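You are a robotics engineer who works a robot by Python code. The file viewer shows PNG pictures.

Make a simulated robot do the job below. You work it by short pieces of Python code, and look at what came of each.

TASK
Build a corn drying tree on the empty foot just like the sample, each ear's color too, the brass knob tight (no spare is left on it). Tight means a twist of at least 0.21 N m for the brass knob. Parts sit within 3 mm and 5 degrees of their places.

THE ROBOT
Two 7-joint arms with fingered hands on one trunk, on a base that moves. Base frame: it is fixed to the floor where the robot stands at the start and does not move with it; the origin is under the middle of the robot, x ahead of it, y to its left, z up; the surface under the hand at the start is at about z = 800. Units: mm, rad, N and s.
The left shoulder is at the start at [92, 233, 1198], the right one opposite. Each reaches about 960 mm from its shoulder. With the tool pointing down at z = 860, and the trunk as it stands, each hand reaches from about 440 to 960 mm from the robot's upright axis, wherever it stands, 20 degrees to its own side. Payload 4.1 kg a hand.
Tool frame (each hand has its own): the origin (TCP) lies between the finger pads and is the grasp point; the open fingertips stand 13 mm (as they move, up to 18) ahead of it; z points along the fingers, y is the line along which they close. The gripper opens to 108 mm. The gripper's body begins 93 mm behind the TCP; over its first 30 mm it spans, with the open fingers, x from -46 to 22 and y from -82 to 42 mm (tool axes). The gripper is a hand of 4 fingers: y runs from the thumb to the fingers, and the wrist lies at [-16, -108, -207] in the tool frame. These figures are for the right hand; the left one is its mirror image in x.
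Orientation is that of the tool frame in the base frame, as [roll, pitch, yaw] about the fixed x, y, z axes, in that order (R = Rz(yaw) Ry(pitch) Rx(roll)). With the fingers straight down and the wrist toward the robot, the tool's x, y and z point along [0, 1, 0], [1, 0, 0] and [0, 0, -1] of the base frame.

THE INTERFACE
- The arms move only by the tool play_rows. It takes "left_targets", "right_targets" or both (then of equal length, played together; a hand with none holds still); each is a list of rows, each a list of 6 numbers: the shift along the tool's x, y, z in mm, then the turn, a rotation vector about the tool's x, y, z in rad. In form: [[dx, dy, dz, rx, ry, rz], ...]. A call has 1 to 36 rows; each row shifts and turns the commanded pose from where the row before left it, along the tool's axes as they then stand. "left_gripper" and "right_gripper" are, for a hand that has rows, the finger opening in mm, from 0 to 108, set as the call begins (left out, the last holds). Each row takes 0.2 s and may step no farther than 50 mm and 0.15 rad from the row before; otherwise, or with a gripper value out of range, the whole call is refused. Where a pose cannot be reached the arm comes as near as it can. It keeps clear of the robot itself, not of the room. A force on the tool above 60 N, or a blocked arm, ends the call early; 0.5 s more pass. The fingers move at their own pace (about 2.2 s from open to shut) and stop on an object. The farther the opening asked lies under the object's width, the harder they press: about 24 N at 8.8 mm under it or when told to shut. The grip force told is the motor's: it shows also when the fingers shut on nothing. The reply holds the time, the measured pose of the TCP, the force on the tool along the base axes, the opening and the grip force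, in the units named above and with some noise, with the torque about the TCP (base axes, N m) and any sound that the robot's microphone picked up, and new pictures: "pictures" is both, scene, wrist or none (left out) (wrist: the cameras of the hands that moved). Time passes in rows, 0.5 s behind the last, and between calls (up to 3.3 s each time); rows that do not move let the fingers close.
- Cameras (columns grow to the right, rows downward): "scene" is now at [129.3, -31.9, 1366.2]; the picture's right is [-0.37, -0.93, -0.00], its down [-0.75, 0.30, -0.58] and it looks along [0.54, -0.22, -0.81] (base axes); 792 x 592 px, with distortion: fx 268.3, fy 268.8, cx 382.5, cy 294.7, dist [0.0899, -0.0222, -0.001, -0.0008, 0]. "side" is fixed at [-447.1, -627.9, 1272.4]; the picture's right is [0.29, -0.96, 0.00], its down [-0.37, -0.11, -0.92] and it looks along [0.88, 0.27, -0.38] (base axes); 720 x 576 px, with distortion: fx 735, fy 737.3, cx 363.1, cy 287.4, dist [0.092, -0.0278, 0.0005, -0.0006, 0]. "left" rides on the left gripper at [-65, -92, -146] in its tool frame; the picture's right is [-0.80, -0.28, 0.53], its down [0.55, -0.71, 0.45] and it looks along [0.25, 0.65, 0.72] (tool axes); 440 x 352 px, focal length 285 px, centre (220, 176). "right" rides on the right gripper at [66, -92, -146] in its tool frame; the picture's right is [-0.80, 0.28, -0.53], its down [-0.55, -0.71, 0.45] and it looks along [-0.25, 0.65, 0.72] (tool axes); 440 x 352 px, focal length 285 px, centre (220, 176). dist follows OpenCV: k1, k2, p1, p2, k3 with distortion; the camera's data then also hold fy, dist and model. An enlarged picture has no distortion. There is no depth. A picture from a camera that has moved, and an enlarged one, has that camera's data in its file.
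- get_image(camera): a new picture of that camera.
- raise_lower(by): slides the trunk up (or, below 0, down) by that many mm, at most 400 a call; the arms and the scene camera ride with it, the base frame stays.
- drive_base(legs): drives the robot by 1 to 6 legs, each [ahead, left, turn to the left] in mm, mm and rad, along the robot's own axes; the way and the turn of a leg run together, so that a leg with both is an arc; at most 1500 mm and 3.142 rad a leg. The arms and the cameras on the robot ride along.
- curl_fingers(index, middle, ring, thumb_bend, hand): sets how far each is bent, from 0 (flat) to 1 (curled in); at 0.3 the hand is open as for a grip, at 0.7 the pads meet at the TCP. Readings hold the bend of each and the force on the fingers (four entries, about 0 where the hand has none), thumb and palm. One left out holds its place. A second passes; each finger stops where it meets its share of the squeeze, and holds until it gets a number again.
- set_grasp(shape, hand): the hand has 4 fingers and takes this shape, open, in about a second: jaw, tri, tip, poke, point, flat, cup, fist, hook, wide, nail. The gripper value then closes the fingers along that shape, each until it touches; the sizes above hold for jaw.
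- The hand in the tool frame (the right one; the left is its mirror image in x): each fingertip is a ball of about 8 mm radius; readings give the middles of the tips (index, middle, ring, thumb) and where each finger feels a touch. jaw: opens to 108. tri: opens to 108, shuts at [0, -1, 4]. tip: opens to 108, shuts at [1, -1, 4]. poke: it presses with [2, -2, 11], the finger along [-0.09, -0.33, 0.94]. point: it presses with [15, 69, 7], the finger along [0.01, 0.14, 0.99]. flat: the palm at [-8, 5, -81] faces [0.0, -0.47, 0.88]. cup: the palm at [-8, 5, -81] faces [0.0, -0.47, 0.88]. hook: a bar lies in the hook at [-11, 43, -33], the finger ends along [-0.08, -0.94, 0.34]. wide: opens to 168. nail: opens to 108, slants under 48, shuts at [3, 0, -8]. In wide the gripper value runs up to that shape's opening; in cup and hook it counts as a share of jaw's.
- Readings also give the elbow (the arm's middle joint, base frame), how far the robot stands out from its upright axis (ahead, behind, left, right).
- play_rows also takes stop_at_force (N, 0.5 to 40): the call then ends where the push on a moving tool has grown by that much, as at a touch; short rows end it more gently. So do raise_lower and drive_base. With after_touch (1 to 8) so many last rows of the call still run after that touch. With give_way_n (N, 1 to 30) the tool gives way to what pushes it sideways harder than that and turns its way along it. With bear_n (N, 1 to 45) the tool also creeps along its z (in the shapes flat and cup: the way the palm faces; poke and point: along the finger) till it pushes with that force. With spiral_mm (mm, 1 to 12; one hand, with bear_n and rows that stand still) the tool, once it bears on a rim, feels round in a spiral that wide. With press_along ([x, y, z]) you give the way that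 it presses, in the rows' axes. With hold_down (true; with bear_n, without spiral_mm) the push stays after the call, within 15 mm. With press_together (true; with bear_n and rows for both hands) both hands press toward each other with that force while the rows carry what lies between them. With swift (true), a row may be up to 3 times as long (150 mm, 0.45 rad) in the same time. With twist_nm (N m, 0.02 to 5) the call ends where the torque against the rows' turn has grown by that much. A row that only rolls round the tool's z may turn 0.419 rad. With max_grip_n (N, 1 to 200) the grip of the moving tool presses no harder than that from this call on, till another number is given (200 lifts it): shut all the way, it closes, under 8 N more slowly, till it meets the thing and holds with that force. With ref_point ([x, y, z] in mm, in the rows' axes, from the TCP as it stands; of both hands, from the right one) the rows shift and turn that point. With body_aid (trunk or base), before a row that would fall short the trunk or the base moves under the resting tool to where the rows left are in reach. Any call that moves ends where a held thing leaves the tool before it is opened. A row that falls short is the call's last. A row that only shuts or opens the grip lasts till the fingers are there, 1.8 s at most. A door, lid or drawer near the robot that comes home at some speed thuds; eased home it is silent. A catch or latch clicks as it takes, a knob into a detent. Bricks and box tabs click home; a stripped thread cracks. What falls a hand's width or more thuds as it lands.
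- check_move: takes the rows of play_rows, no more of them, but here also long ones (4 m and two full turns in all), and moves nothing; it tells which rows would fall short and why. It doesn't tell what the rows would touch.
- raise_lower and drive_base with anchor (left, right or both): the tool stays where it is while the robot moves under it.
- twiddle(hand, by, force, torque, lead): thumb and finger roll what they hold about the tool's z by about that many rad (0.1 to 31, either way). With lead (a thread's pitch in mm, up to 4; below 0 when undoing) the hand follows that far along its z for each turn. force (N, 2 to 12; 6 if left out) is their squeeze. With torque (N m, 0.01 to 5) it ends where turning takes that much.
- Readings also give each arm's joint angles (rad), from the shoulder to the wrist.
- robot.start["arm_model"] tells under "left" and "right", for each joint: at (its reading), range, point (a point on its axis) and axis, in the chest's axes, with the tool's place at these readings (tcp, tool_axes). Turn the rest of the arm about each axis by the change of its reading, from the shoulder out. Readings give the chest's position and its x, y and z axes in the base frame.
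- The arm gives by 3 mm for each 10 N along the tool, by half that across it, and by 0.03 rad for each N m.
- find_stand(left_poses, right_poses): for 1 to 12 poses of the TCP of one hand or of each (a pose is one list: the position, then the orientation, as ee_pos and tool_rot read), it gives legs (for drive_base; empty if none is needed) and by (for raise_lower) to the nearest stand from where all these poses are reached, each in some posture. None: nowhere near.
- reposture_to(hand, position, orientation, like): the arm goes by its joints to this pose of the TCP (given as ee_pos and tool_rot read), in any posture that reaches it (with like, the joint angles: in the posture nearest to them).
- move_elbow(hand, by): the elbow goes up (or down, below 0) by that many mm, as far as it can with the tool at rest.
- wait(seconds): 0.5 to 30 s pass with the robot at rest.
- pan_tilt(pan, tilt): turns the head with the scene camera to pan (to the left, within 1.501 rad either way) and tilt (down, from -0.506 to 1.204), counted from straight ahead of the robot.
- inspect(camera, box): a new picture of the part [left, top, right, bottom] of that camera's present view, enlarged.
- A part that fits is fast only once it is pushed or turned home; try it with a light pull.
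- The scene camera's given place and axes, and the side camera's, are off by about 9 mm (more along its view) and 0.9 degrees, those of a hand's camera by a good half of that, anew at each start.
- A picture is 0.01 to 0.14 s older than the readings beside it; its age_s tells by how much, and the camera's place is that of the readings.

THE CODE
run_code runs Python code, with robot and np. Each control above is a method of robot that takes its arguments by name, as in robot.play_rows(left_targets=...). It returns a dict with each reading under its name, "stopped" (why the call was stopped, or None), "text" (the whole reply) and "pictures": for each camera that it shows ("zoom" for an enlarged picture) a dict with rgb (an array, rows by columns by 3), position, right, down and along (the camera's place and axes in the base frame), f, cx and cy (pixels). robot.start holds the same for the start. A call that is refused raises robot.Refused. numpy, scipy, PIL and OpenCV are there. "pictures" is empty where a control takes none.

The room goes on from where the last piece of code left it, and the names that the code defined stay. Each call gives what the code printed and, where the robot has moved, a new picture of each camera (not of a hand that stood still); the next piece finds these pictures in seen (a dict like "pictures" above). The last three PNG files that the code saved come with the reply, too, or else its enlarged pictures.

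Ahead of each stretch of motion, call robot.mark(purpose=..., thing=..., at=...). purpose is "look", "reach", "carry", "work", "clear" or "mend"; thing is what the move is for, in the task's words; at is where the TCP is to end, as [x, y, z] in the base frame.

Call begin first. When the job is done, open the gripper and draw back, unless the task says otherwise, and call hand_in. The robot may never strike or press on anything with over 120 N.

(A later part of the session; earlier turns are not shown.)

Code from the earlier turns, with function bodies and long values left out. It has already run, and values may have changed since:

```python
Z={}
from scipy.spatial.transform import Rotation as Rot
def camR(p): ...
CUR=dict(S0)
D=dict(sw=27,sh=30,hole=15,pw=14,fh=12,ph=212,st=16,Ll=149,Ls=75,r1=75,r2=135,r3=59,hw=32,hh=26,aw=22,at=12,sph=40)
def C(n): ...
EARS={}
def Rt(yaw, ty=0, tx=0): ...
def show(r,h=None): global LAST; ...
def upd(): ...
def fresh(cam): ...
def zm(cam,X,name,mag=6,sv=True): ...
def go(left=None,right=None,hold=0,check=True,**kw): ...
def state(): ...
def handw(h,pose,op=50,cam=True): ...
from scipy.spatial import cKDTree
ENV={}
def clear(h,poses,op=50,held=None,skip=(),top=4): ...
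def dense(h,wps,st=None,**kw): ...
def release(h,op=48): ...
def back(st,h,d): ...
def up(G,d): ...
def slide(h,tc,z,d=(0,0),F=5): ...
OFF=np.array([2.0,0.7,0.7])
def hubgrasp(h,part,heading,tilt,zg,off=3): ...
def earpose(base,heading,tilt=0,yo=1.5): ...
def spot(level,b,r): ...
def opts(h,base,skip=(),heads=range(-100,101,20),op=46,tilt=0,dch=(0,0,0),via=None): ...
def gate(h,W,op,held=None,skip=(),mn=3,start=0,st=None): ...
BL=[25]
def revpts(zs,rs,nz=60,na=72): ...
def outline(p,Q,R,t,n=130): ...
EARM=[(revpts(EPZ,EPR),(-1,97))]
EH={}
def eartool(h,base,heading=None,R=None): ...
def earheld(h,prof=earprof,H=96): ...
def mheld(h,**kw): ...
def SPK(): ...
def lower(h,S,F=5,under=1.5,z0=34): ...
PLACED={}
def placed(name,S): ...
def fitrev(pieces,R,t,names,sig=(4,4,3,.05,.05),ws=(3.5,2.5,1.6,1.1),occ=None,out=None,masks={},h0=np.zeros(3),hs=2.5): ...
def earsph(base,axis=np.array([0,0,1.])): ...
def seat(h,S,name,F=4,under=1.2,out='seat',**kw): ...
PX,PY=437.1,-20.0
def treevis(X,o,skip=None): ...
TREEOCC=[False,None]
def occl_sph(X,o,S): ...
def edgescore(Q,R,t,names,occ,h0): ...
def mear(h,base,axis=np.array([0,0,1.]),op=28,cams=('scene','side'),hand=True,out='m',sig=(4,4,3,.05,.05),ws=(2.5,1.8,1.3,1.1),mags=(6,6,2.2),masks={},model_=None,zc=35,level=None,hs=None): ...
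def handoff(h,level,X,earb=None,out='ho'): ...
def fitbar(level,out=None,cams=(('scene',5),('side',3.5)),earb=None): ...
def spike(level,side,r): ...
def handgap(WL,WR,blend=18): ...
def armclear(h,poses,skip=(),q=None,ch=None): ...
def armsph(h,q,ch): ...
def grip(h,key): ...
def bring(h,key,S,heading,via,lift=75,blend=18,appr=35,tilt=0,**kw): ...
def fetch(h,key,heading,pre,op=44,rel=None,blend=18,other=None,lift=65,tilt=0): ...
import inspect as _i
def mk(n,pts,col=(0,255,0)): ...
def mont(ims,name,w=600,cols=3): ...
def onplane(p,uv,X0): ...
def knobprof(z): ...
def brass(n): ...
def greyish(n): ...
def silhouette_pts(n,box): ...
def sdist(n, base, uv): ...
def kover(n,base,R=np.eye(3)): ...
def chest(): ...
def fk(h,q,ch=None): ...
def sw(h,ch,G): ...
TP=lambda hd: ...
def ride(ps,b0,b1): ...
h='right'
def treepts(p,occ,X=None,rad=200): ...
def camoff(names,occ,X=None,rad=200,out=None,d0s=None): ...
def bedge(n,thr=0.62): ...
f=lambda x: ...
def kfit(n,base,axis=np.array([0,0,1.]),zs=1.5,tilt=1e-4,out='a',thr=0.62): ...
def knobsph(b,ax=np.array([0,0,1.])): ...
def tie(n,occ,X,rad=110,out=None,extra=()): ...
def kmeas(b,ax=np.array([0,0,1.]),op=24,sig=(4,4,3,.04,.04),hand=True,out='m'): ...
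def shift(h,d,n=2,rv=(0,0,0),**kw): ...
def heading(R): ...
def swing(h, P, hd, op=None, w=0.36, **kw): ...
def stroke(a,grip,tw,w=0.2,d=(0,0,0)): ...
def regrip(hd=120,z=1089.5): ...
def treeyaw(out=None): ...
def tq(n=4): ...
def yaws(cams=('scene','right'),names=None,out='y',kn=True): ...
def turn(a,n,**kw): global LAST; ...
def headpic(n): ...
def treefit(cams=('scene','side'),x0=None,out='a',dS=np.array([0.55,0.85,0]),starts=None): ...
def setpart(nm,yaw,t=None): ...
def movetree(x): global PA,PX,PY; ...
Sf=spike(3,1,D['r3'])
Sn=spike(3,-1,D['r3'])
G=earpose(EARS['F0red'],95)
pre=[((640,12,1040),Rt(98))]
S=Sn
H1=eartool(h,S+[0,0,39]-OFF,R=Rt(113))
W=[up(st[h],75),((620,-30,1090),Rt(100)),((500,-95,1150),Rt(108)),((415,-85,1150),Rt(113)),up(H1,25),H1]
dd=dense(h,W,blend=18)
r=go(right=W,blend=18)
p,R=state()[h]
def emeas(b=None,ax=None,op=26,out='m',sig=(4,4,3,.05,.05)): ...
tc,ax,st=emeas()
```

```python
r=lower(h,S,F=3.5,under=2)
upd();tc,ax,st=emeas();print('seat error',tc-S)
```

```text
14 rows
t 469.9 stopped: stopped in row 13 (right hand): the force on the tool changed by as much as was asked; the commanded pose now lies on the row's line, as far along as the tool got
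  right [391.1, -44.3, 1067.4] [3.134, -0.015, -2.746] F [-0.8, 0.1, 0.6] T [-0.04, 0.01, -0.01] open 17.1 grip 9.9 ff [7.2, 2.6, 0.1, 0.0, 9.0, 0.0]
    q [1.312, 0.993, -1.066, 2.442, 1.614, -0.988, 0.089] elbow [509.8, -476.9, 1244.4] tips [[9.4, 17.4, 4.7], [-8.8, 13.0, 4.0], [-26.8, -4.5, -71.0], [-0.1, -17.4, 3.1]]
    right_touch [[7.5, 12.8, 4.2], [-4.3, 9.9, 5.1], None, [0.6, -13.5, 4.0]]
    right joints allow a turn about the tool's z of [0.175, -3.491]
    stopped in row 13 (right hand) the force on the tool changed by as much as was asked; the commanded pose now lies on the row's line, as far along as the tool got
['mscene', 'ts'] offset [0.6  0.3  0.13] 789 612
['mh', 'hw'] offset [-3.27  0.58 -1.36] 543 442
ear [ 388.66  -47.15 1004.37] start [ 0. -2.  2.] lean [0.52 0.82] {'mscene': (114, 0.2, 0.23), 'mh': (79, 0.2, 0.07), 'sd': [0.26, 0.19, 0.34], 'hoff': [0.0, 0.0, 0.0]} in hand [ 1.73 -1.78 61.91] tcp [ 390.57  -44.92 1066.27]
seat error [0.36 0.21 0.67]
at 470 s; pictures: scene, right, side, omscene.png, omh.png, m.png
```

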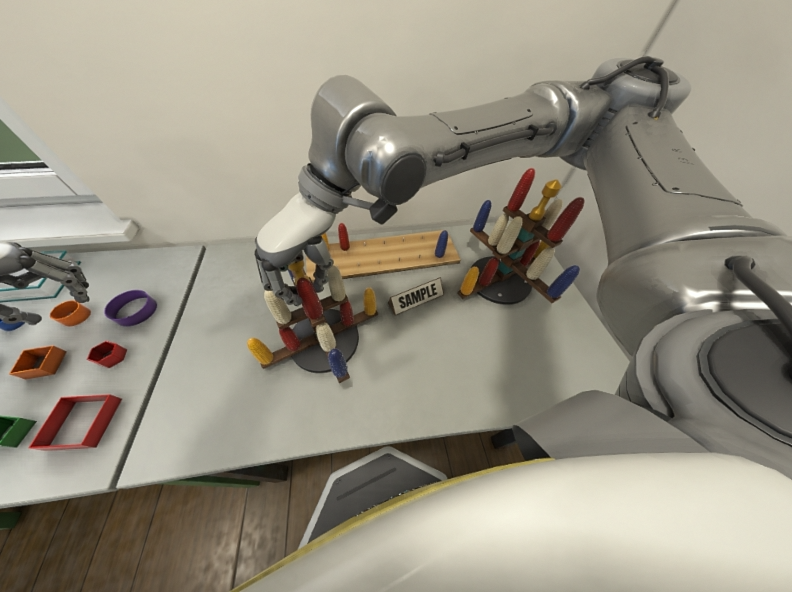

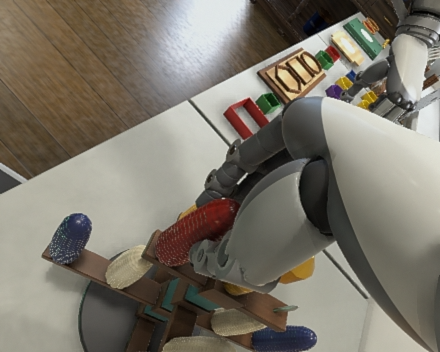

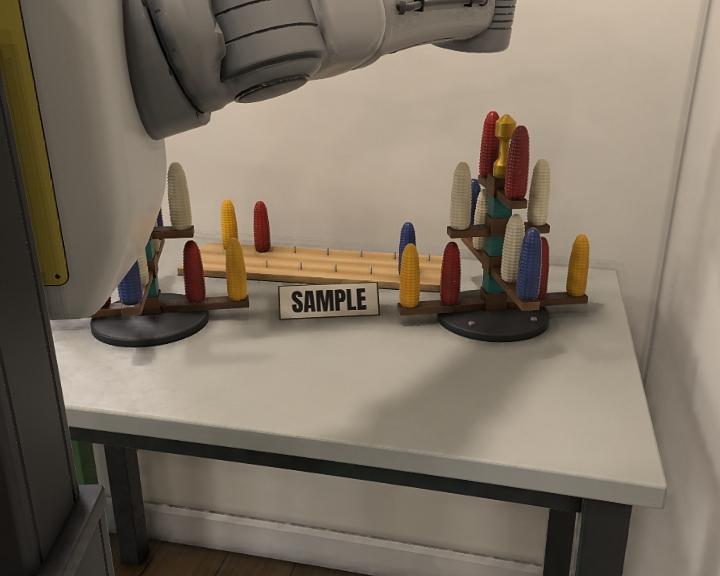

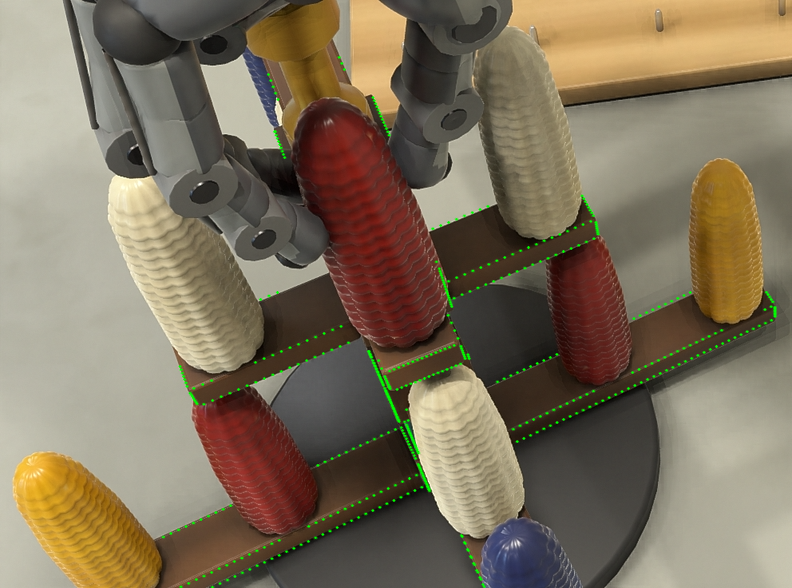

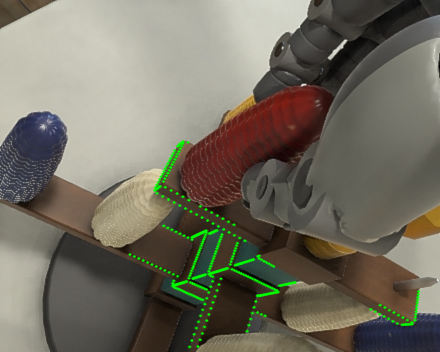

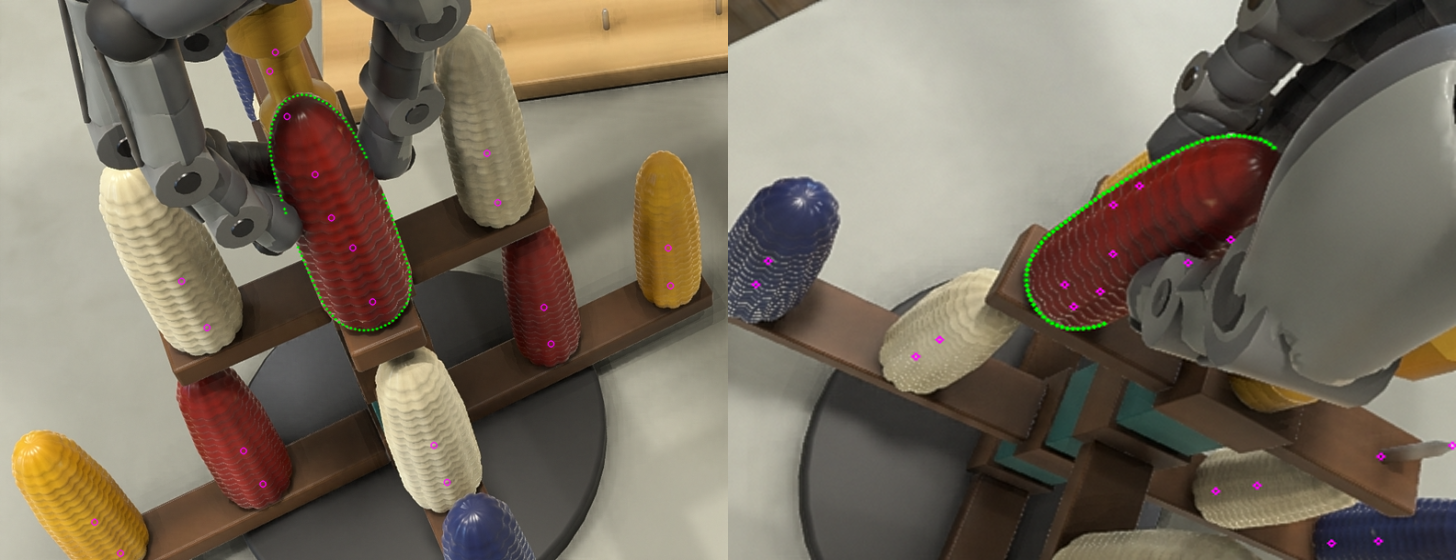

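```python
placed('n58',S);st=state();p,R=st[h]
for hd in(25,35,45):
    G=earpose(EARS['B1red'],hd);pre=[up(st[h],80),((520,-75,1150),Rt(90)),((690,-80,1040),Rt(hd+8))]
    dd=dense(h,pre+[up(G,65),G],blend=18);print(hd,clear(h,dd[3:],44,skip=('B1red',)),armclear(h,dd[::2]))
pre=[up(st[h],80),((520,-75,1150),Rt(90)),((690,-80,1040),Rt(43))]
ENV_n=ENV.pop('En58')
try:
    G=earpose(EARS['B1red'],35);dd=dense(h,pre+[up(G,65),G],blend=18)
    T_=cKDTree(ENV_n);print('to the placed ear',[round(float((T_.query(handw(h,q,44)[:,:3])[0]-handw(h,q,44)[:,3]).min())) for q in dd[:22]])
    fetch(h,'B1red',35,pre,op=44,rel='red ear')
finally:ENV['En58']=ENV_n
```

```text
25 [(('hand', 'En58'), (10.1, 0)), (('hand', 'B0yellow'), (27.7, 82)), (('hand', 'Tknob'), (29.3, 11)), (('hand', 'back'), (37.3, 77))] ([('sample', (41, 42)), ('Er58', (98, 42)), ('Tbar4', (121, 42))], 'margin', np.float64(0.08), 'err', np.float64(0.0), 'end q', array([ 1.1 ,  0.8 , -1.31,  1.63,  0.7 , -1.03,  1.18]), 'elbow', array([ 509., -439., 1136.]))
35 [(('hand', 'En58'), (10.0, 0)), (('hand', 'B0yellow'), (22.0, 76)), (('hand', 'Tknob'), (29.3, 11)), (('hand', 'back'), (40.1, 76))] ([('sample', (35, 39)), ('Er58', (112, 39)), ('back', (120, 39))], 'margin', np.float64(0.08), 'err', np.float64(0.0), 'end q', array([ 1.09,  0.82, -1.29,  1.62,  0.79, -0.92,  0.96]), 'elbow', array([ 508., -447., 1137.]))
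45 [(('hand', 'En58'), (10.0, 0)), (('hand', 'B0yellow'), (15.4, 70)), (('hand', 'Tknob'), (29.3, 11)), (('hand', 'back'), (44.4, 70))] ([('sample', (33, 36)), ('back', (109, 36)), ('Tknob', (123, 0))], 'margin', np.float64(0.08), 'err', np.float64(0.0), 'end q', array([ 1.09,  0.83, -1.27,  1.59,  0.91, -0.83,  0.72]), 'elbow', array([ 507., -452., 1140.]))
to the placed ear [7, 7, 8, 10, 13, 16, 21, 26, 33, 39, 39, 39, 39, 42, 45, 49, 54, 59, 65, 72, 79, 86]
[(('hand', 'Tknob'), (13.3, 0)), (('hand', 'B0yellow'), (22.0, 79)), (('hand', 'Tbar4'), (34.9, 0)), (('hand', 'back'), (40.1, 79))] ([('sample', (35, 39)), ('Er58', (112, 39)), ('back', (120, 39))], 'margin', np.float64(0.08), 'err', np.float64(0.0), 'end q', array([ 1.09,  0.82, -1.29,  1.62,  0.79, -0.92,  0.96]), 'elbow', array([ 508., -447., 1137.]))
20 rows
t 476.0 stopped: None
  right [745.9, -72.1, 877.0] [-3.136, -0.002, 2.181] F [-0.3, -0.2, 0.1] T [0.02, 0.03, -0.03] open 45.0 grip 0.0 ff [0.0, 0.0, 0.0, 0.0, 0.0, 0.1]
    q [1.068, 0.805, -1.271, 1.6, 0.773, -0.92, 0.948] elbow [503.3, -448.6, 1131.6] tips [[9.3, 29.8, 3.7], [-8.9, 29.6, 4.1], [-27.0, -8.4, -60.0], [-2.9, -31.2, 2.5]]
    right joints allow a turn about the tool's z of [2.094, -1.571]
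reach error [ 1.39  1.06 -0.44]
t 477.5 stopped: None
  right [746.1, -72.2, 877.4] [-3.137, 0.0, 2.181] F [-0.5, 0.2, -0.3] T [-0.03, 0.01, 0.05] open 21.6 grip 7.0 ff [2.4, 1.9, 0.0, 0.1, 4.3, 0.0]
    q [1.068, 0.806, -1.271, 1.6, 0.773, -0.92, 0.948] elbow [503.3, -448.6, 1131.6] tips [[9.7, 19.1, 3.6], [-9.0, 15.6, 3.6], [-27.0, -6.7, -61.6], [-0.7, -19.9, 2.9]]
    left_mean force [-0.05, -0.01, 0.17]
    right_mean force [0.04, -0.1, 0.17]
    right_touch [[8.1, 14.1, 4.5], [-5.3, 11.3, 3.6], None, [0.7, -12.3, 3.9]]
    right joints allow a turn about the tool's z of [2.094, -1.571]
at 477 s; pictures: scene, right, side
```

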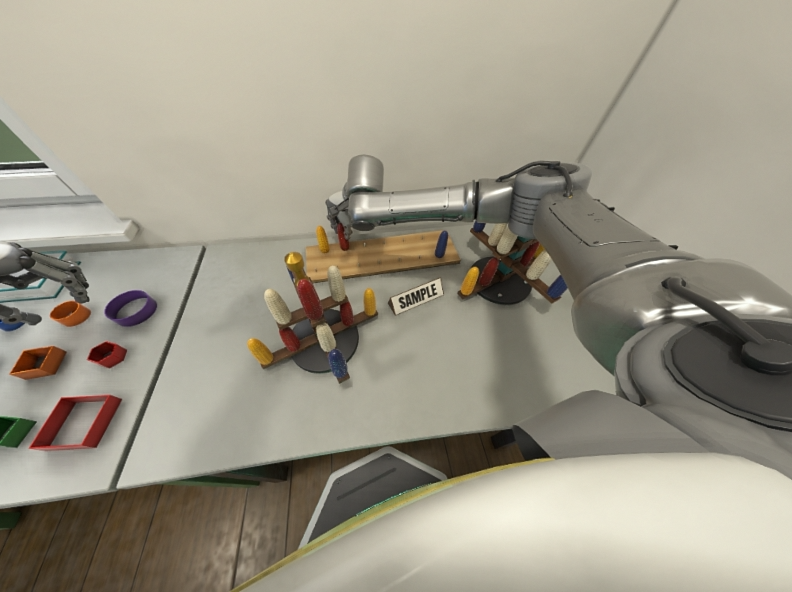

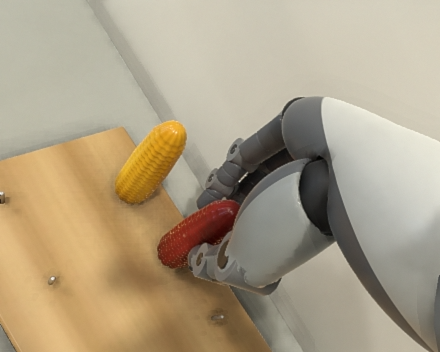

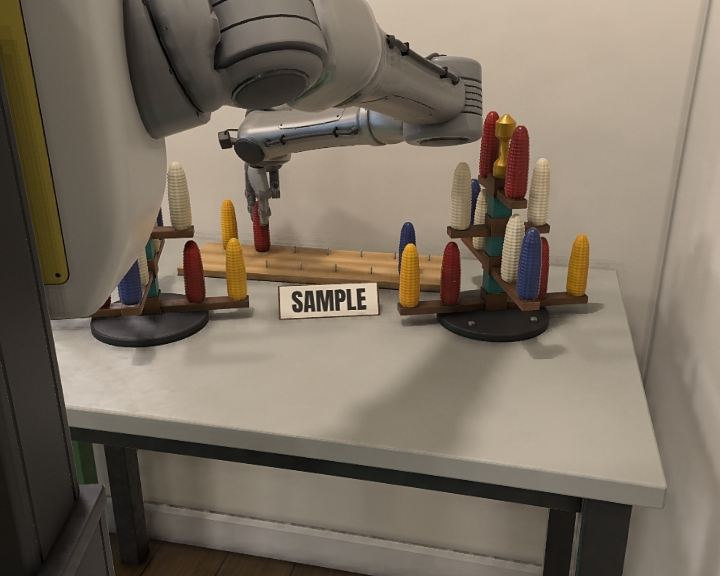

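```python
S=Sf;st=state();H1=eartool(h,S+[0,0,39]-OFF,R=Rt(102))
W=[up(st[h],85),((690,-65,1075),Rt(60)),((560,-15,1135),Rt(97)),up(H1,25),H1];BL[0]=18
dd=dense(h,W,blend=18);print(clear(h,dd[6:-6],28,earheld(h)))
gate(h,W,28,earheld(h),start=2,mn=5)
robot.mark(purpose='carry',thing='red ear',at=H1[0].tolist())
r=go(right=W,blend=18);assert not r['stopped']
upd();p,R=state()[h];tc,ax,st=emeas(p+R@EH[h][0]+OFF,R@EH[h][1]);print('to spike',S+[0,0,38]-tc)
```

```text
[(('held', 'B0yellow'), (34.7, 0)), (('hand', 'B0yellow'), (36.0, 0)), (('held', 'Tbar4'), (37.5, 50)), (('hand', 'back'), (41.0, 0))]
[(('held', 'Tbar4'), (10.4, 60)), (('hand', 'B0yellow'), (24.9, 0)), (('held', 'Tknob'), (28.2, 60)), (('held', 'B0yellow'), (33.5, 0))] ([('sample', (35, 0)), ('Er58', (114, 0)), ('back', (117, 0))], 'margin', np.float64(0.38), 'err', np.float64(0.0), 'end q', array([ 1.41,  0.92, -1.06,  2.13,  1.68, -1.05,  0.06]), 'elbow', array([ 523., -443., 1266.]))
16 rows
t 481.3 stopped: None
  right [491.0, -1.3, 1105.2] [-3.138, -0.002, -2.935] F [-0.5, -0.3, -1.1] T [0.04, -0.02, 0.01] open 19.9 grip 9.8 ff [4.3, 4.5, 0.0, 0.0, 7.7, 0.1]
    q [1.408, 0.93, -1.068, 2.145, 1.66, -1.042, 0.068] elbow [519.3, -446.2, 1271.8] tips [[9.6, 18.0, 3.6], [-10.6, 13.9, 2.9], [-28.2, -3.6, -71.4], [-0.7, -18.1, 2.7]]
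    right_touch [[8.0, 12.2, 3.5], [-6.1, 9.9, 5.9], None, [0.6, -12.0, 3.8]]
    right joints allow a turn about the tool's z of [3.316, -3.142]
['mscene', 'ts'] offset [0.49 0.39 0.16] 473 607
['mh', 'hw'] offset [-3.    1.85 -1.9 ] 428 490
ear [ 489.47   -2.73 1042.81] start [-4.  2.  2.] lean [-0.17  1.35] {'mscene': (88, 0.15, 0.18), 'mh': (79, 0.21, 0.13), 'sd': [0.32, 0.24, 0.33], 'hoff': [0.0, 0.0, 0.1]} in hand [ 1.31 -1.99 61.97] tcp [ 490.45   -0.25 1104.77]
to spike [ 5.53 -0.21 -1.11]
at 481 s; pictures: scene, right, side, omscene.png, omh.png, m.png
```

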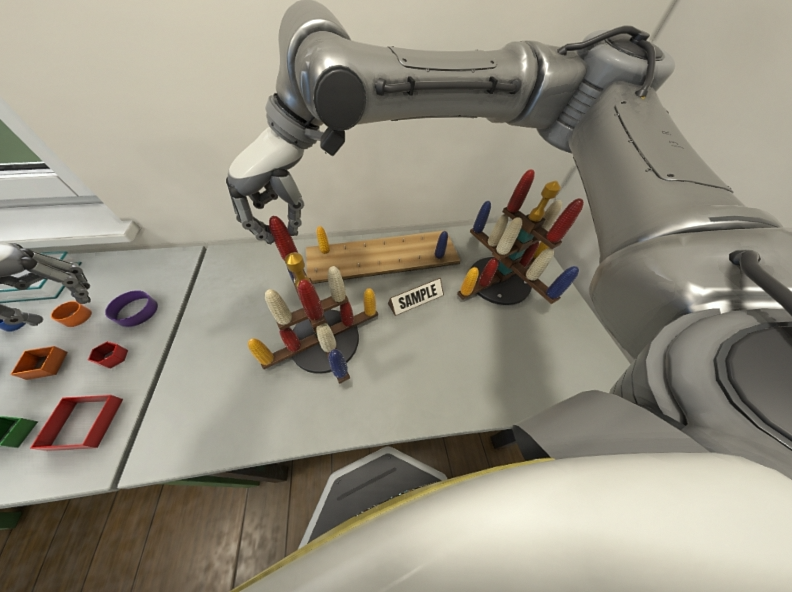

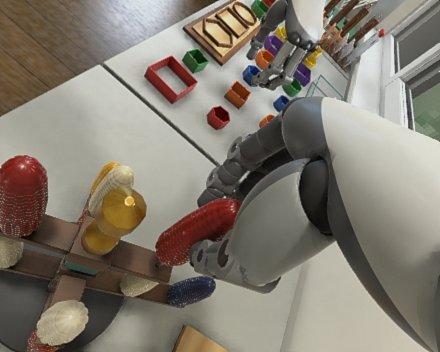

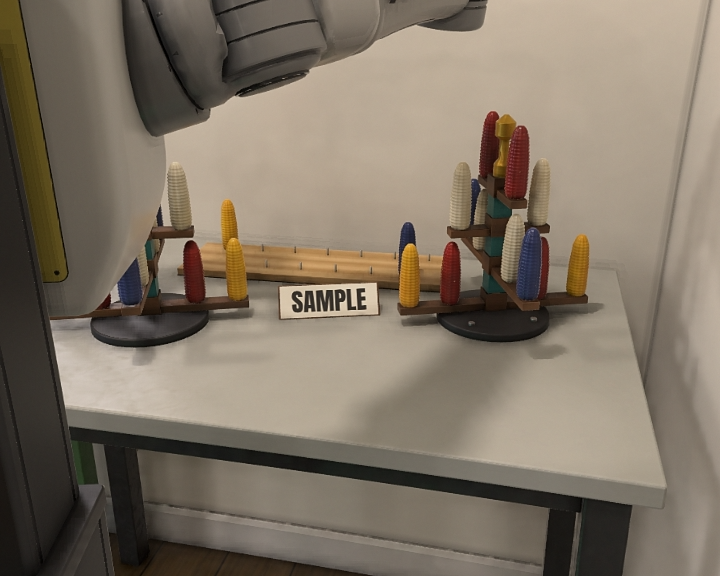

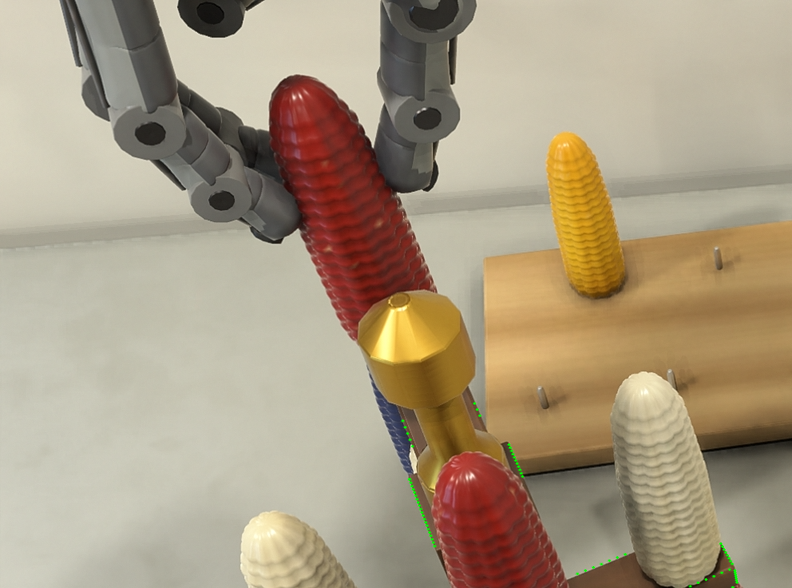

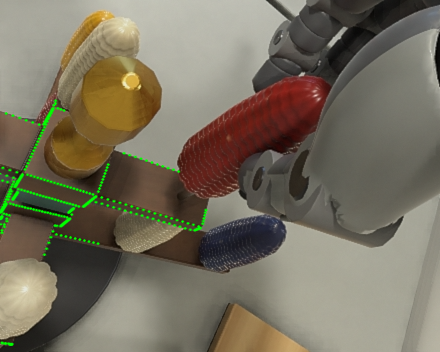

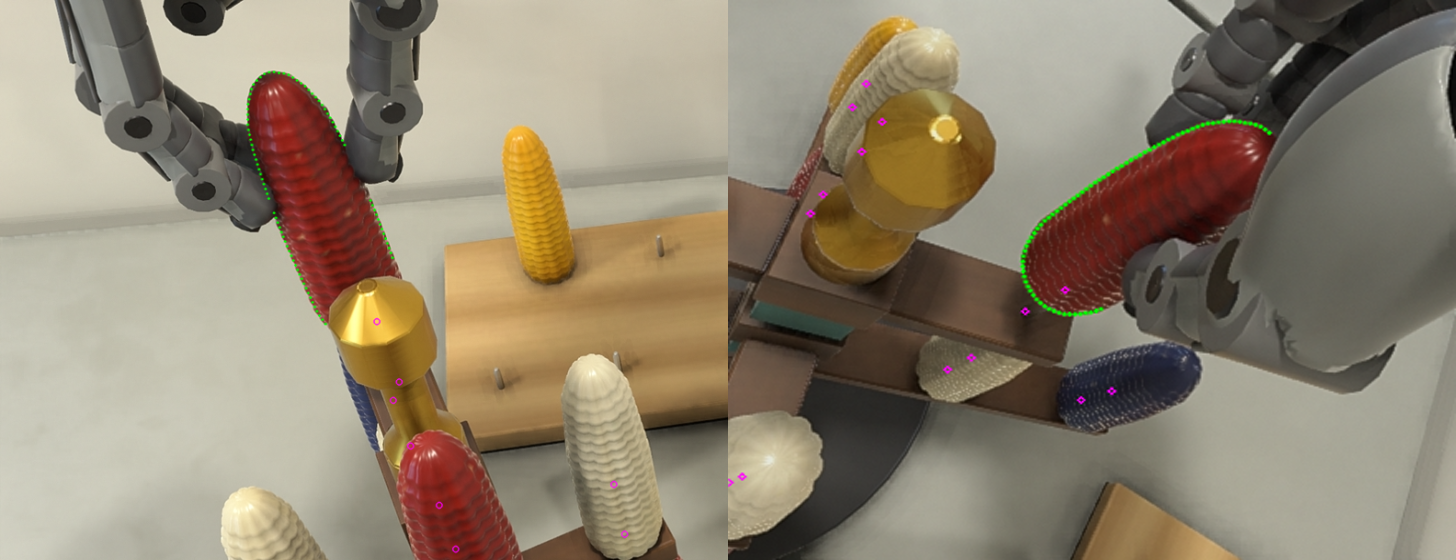

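```python
r=lower(h,S,F=3.5,under=2,z0=35)
upd();tc,ax,st=emeas();print('seat error',tc-S)
```

```text
15 rows
t 484.8 stopped: stopped in row 15 (right hand): the force on the tool changed by as much as was asked; the commanded pose now lies on the row's line, as far along as the tool got
  right [495.6, -2.8, 1066.1] [3.121, 0.004, -2.933] F [-0.9, -0.6, 0.9] T [0.03, 0.03, 0.02] open 21.1 grip 10.0 ff [4.7, 4.2, 0.0, 0.0, 7.4, 0.1]
    q [1.328, 0.927, -1.096, 2.155, 1.576, -0.988, 0.045] elbow [518.1, -455.0, 1244.3] tips [[9.6, 18.0, 3.6], [-10.6, 13.9, 2.9], [-28.2, -3.6, -71.4], [-0.7, -18.1, 2.7]]
    left_mean force [0.07, 0.03, 0.78]
    right_mean force [-0.2, 0.62, 3.01]
    right_touch [[7.7, 13.1, 4.3], [-5.6, 10.0, 5.7], None, [1.2, -11.8, 2.6]]
    right joints allow a turn about the tool's z of [2.618, -3.142]
    stopped in row 15 (right hand) the force on the tool changed by as much as was asked; the commanded pose now lies on the row's line, as far along as the tool got
['mscene', 'ts'] offset [ 0.4   0.39 -0.17] 524 605
['mh', 'hw'] offset [-0.2   2.    0.61] 410 509
ear [ 490.18   -5.42 1004.85] start [-4. -2.  0.] lean [0.03 0.15] {'mscene': (60, 0.36, -0.11), 'mh': (96, 0.18, -0.06), 'sd': [0.31, 0.3, 0.38], 'hoff': [-0.0, 0.0, -0.0]} in hand [ 5.43 -3.46 60.84] tcp [ 494.88   -2.09 1065.77]
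seat error [-4.82 -2.48  1.15]
at 485 s; pictures: scene, right, side, omscene.png, omh.png, m.png
```

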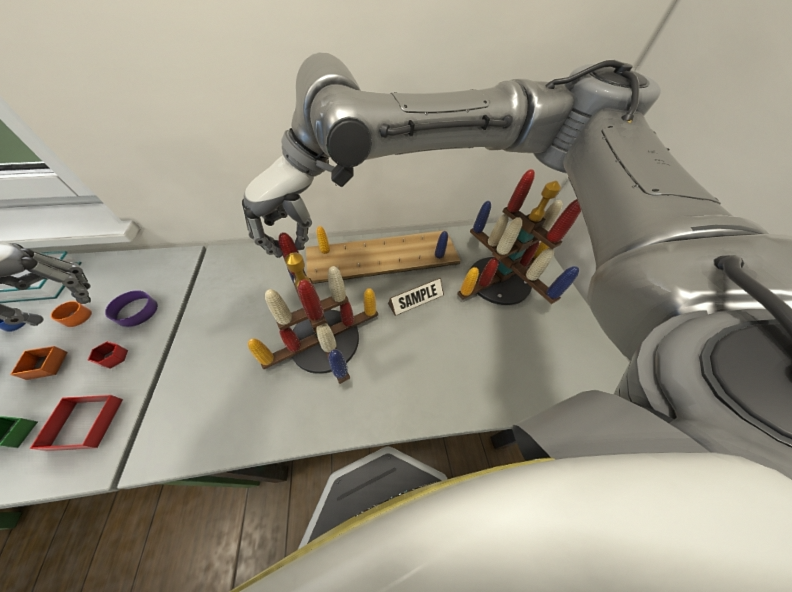

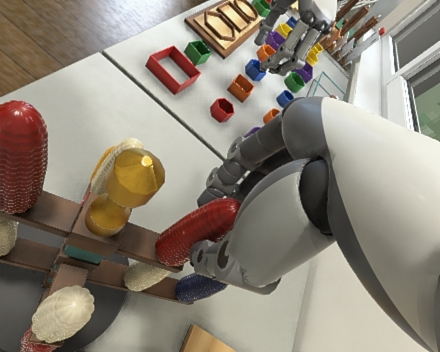

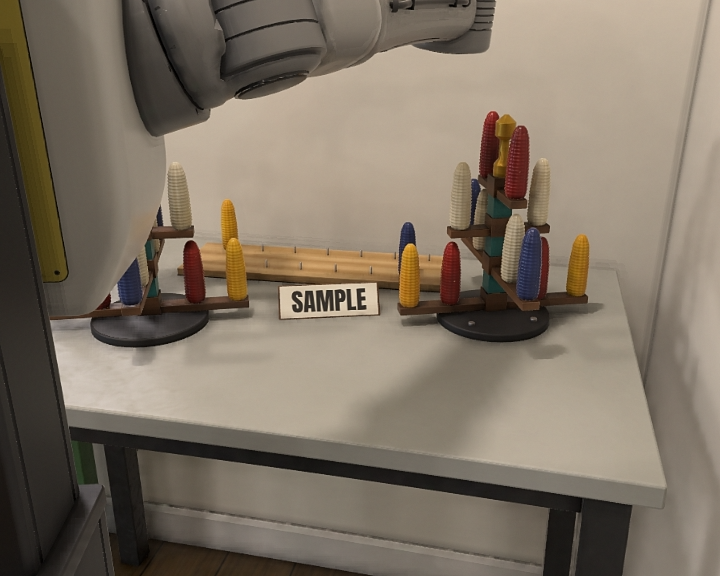

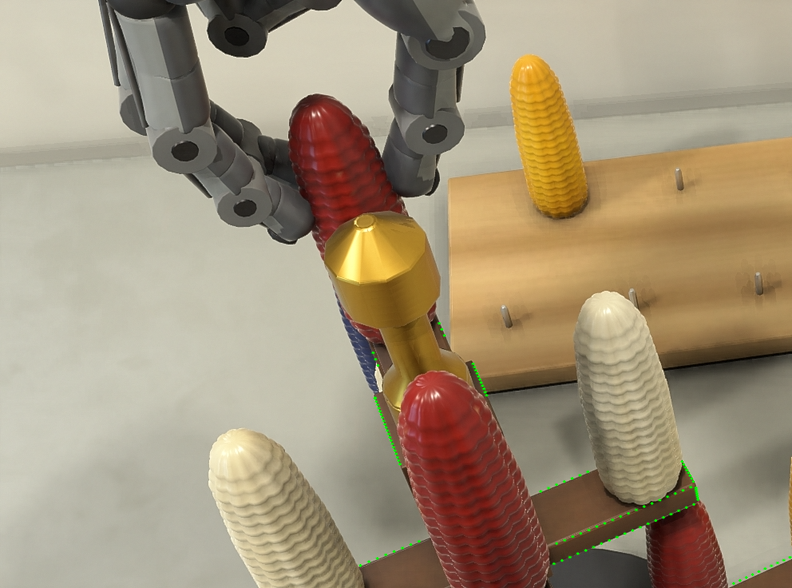

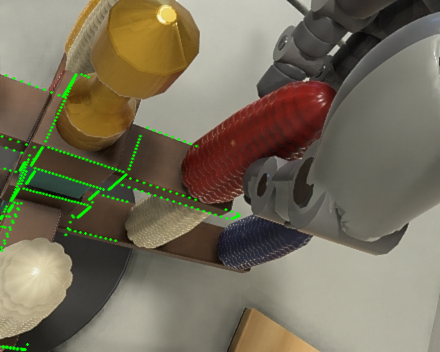

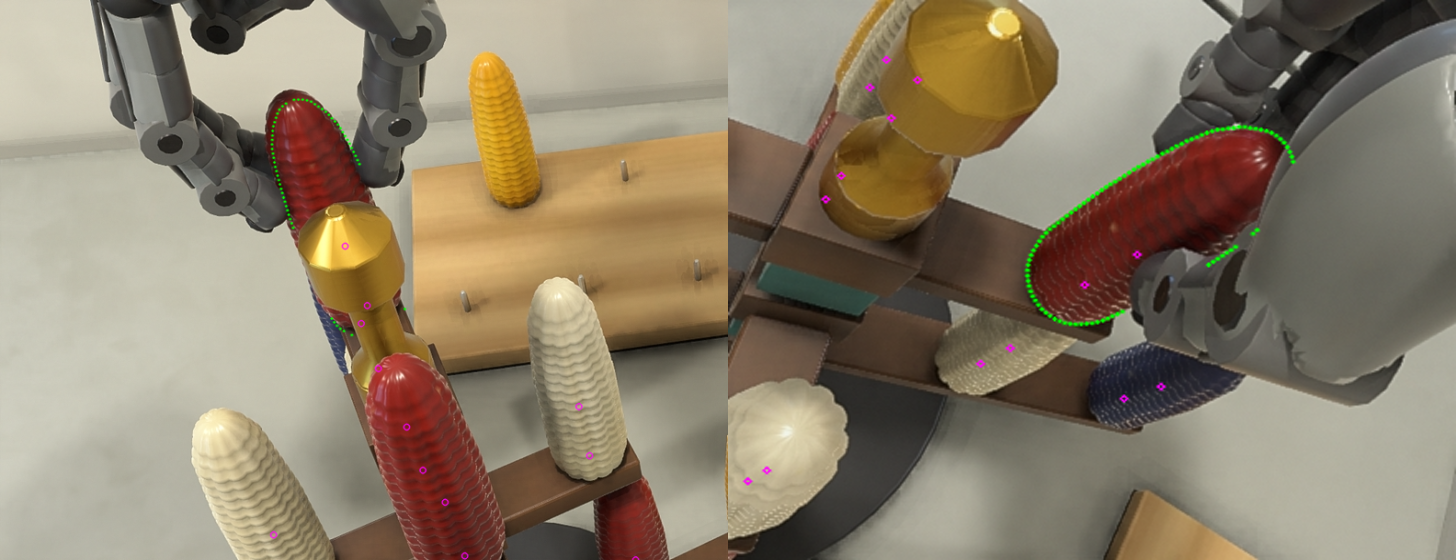

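```python
_camoff=camoff
def camoff(names,occ,X=None,rad=200,out=None,d0s=None):
    if d0s is None and Z[names[0]]['cam']=='right':d0s=[np.array([-3,1,-1.])+s*2.0*v for v in camR(C(names[0]))[:2] for s in(-1,1)]+[np.array([-3,1,-1.]),np.array([-5,1,-1.])]
    return _camoff(names,occ,X,rad,out,d0s)
tc,ax,st=emeas(S.copy(),np.array([0,0,1.]));print('seat error',tc-S)
```

```text
['mscene', 'ts'] offset [ 0.39  0.39 -0.17] 523 606
['mh', 'hw'] offset [-4.31  0.81 -0.95] 525 508
ear [ 494.46   -3.03 1004.62] start [0. 0. 2.] lean [0.38 0.5 ] {'mscene': (59, 0.13, -0.0), 'mh': (76, 0.17, 0.11), 'sd': [0.32, 0.36, 0.35], 'hoff': [0.0, -0.0, -0.0]} in hand [ 0.75 -2.02 61.12] tcp [ 494.88   -2.09 1065.77]
seat error [-0.54 -0.09  0.92]
at 485 s; pictures: omscene.png, omh.png, m.png
```

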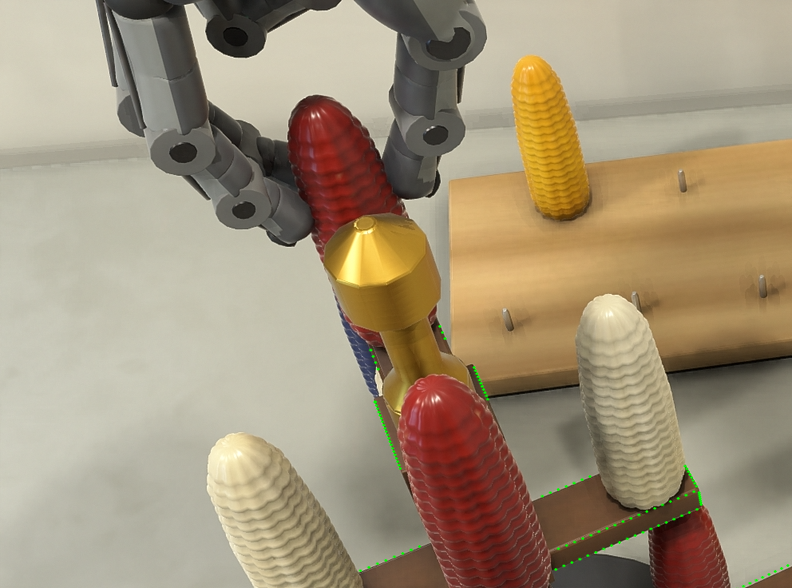

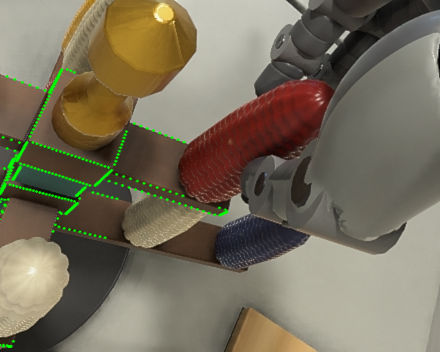

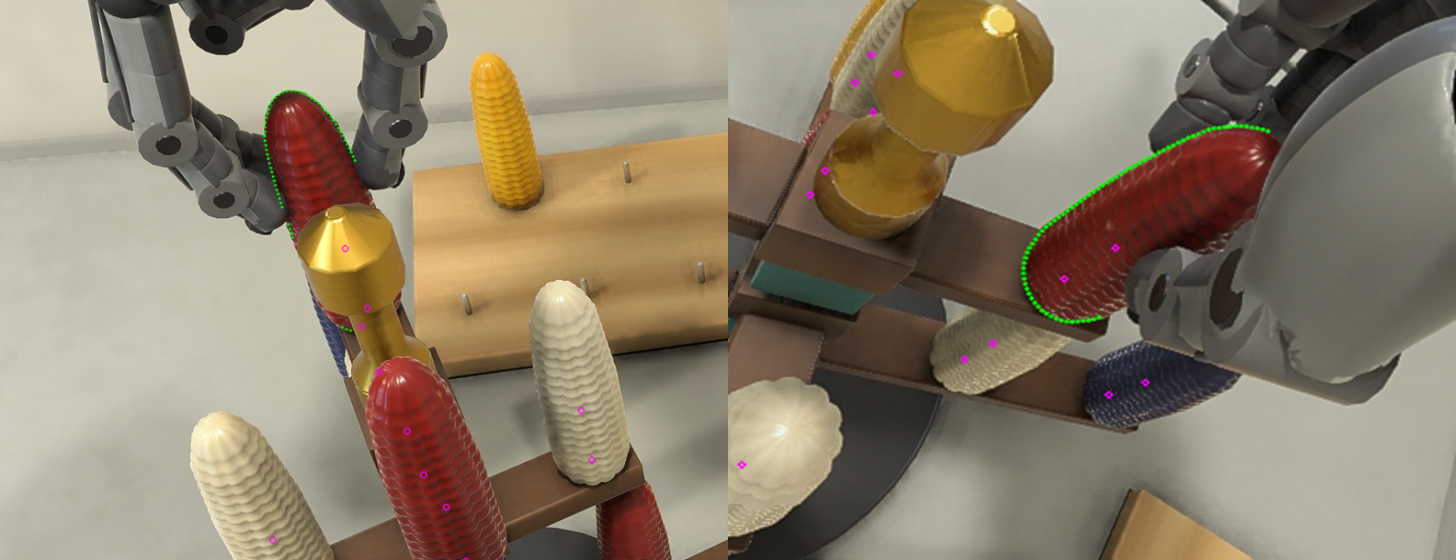

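```python
st=state();p,R=st[h]
E=(np.array([520.,-215,1150]),Rt(100))
W=[up(st[h],75),E];BL[0]=18
gate(h,W,46,mn=8)
placed('f58',S)
dd=dense(h,W,blend=18);T_=cKDTree(ENV['Ef58']);print([round(float((T_.query(handw(h,q,46)[:,:3])[0]-handw(h,q,46)[:,3]).min())) for q in dd[:20]])
robot.mark(purpose='clear',thing='red ear',at=E[0].tolist());release(h,46)
r=go(right=W,blend=18);assert not r['stopped']
upd();YR=yaws()
```

```text
[(('hand', 'Tbar4'), (34.8, 0)), (('hand', 'Tknob'), (39.7, 2)), (('hand', 'Er58'), (50.6, 0)), (('hand', 'El58'), (55.3, 0))] ([('sample', (103, 0)), ('rwall', (118, 17)), ('Tknob', (129, 0))], 'margin', np.float64(0.27), 'err', np.float64(0.0), 'end q', array([ 1.24,  1.47, -0.82,  2.24,  2.11, -1.12, -0.34]), 'elbow', array([ 417., -622., 1308.]))
[8, 8, 9, 11, 13, 17, 21, 27, 34, 34, 32, 30, 30, 31, 33, 36, 41, 46, 52, 57]
11 rows
t 489.0 stopped: None
  right [521.3, -217.4, 1151.6] [3.136, 0.002, -2.967] F [0.8, 0.1, 0.3] T [-0.01, 0.03, -0.01] open 46.2 grip 0.0 ff [0.0, 0.0, 0.1, 0.0, 0.1, 0.1]
    q [1.229, 1.496, -0.819, 2.243, 2.124, -1.108, -0.377] elbow [404.0, -629.4, 1316.3] tips [[10.3, 30.6, 4.1], [-10.9, 31.1, 5.3], [-26.2, -7.9, -60.1], [-3.1, -31.5, 3.3]]
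    right joints allow a turn about the tool's z of [0.698, -2.967]
['yright'] offset [-2.83 -0.16 -0.47] 472 789
['ys1'] offset [0.3  0.14 0.47] 314 404
bar1 [441.8 -25.9 819. ] [  0.1  -0.8 115.9] yaw vs post 0.7 573 0.25
sp1 [441.8 -25.6 846.8] [ 0.2 -0.1 26.6] yaw vs post 1.5 46 0.43
bar2 [442.3 -25.2 877.2] [-0.2 -0.2 24.8] yaw vs post -0.3 420 0.19
sp2 [441.7 -25.5 904.7] [-0.  -0.  26.1] yaw vs post 1.0 27 0.09
bar3 [441.6 -25.4 934.8] [ -0.1  -0.5 115.1] yaw vs post -0.0 396 0.24
sp3 [441.7 -25.5 962.7] [ 0.   0.  26.2] yaw vs post 1.1 18 0.08
bar4 [441.6 -24.8 992.7] [ 0.3  0.1 22.5] yaw vs post -2.6 430 0.17
cam offs ['right', 'scene'] [-3.   0.4 -1.1  0.6  0.2  0.3]
at 489 s; pictures: scene, right, side, y.png
```

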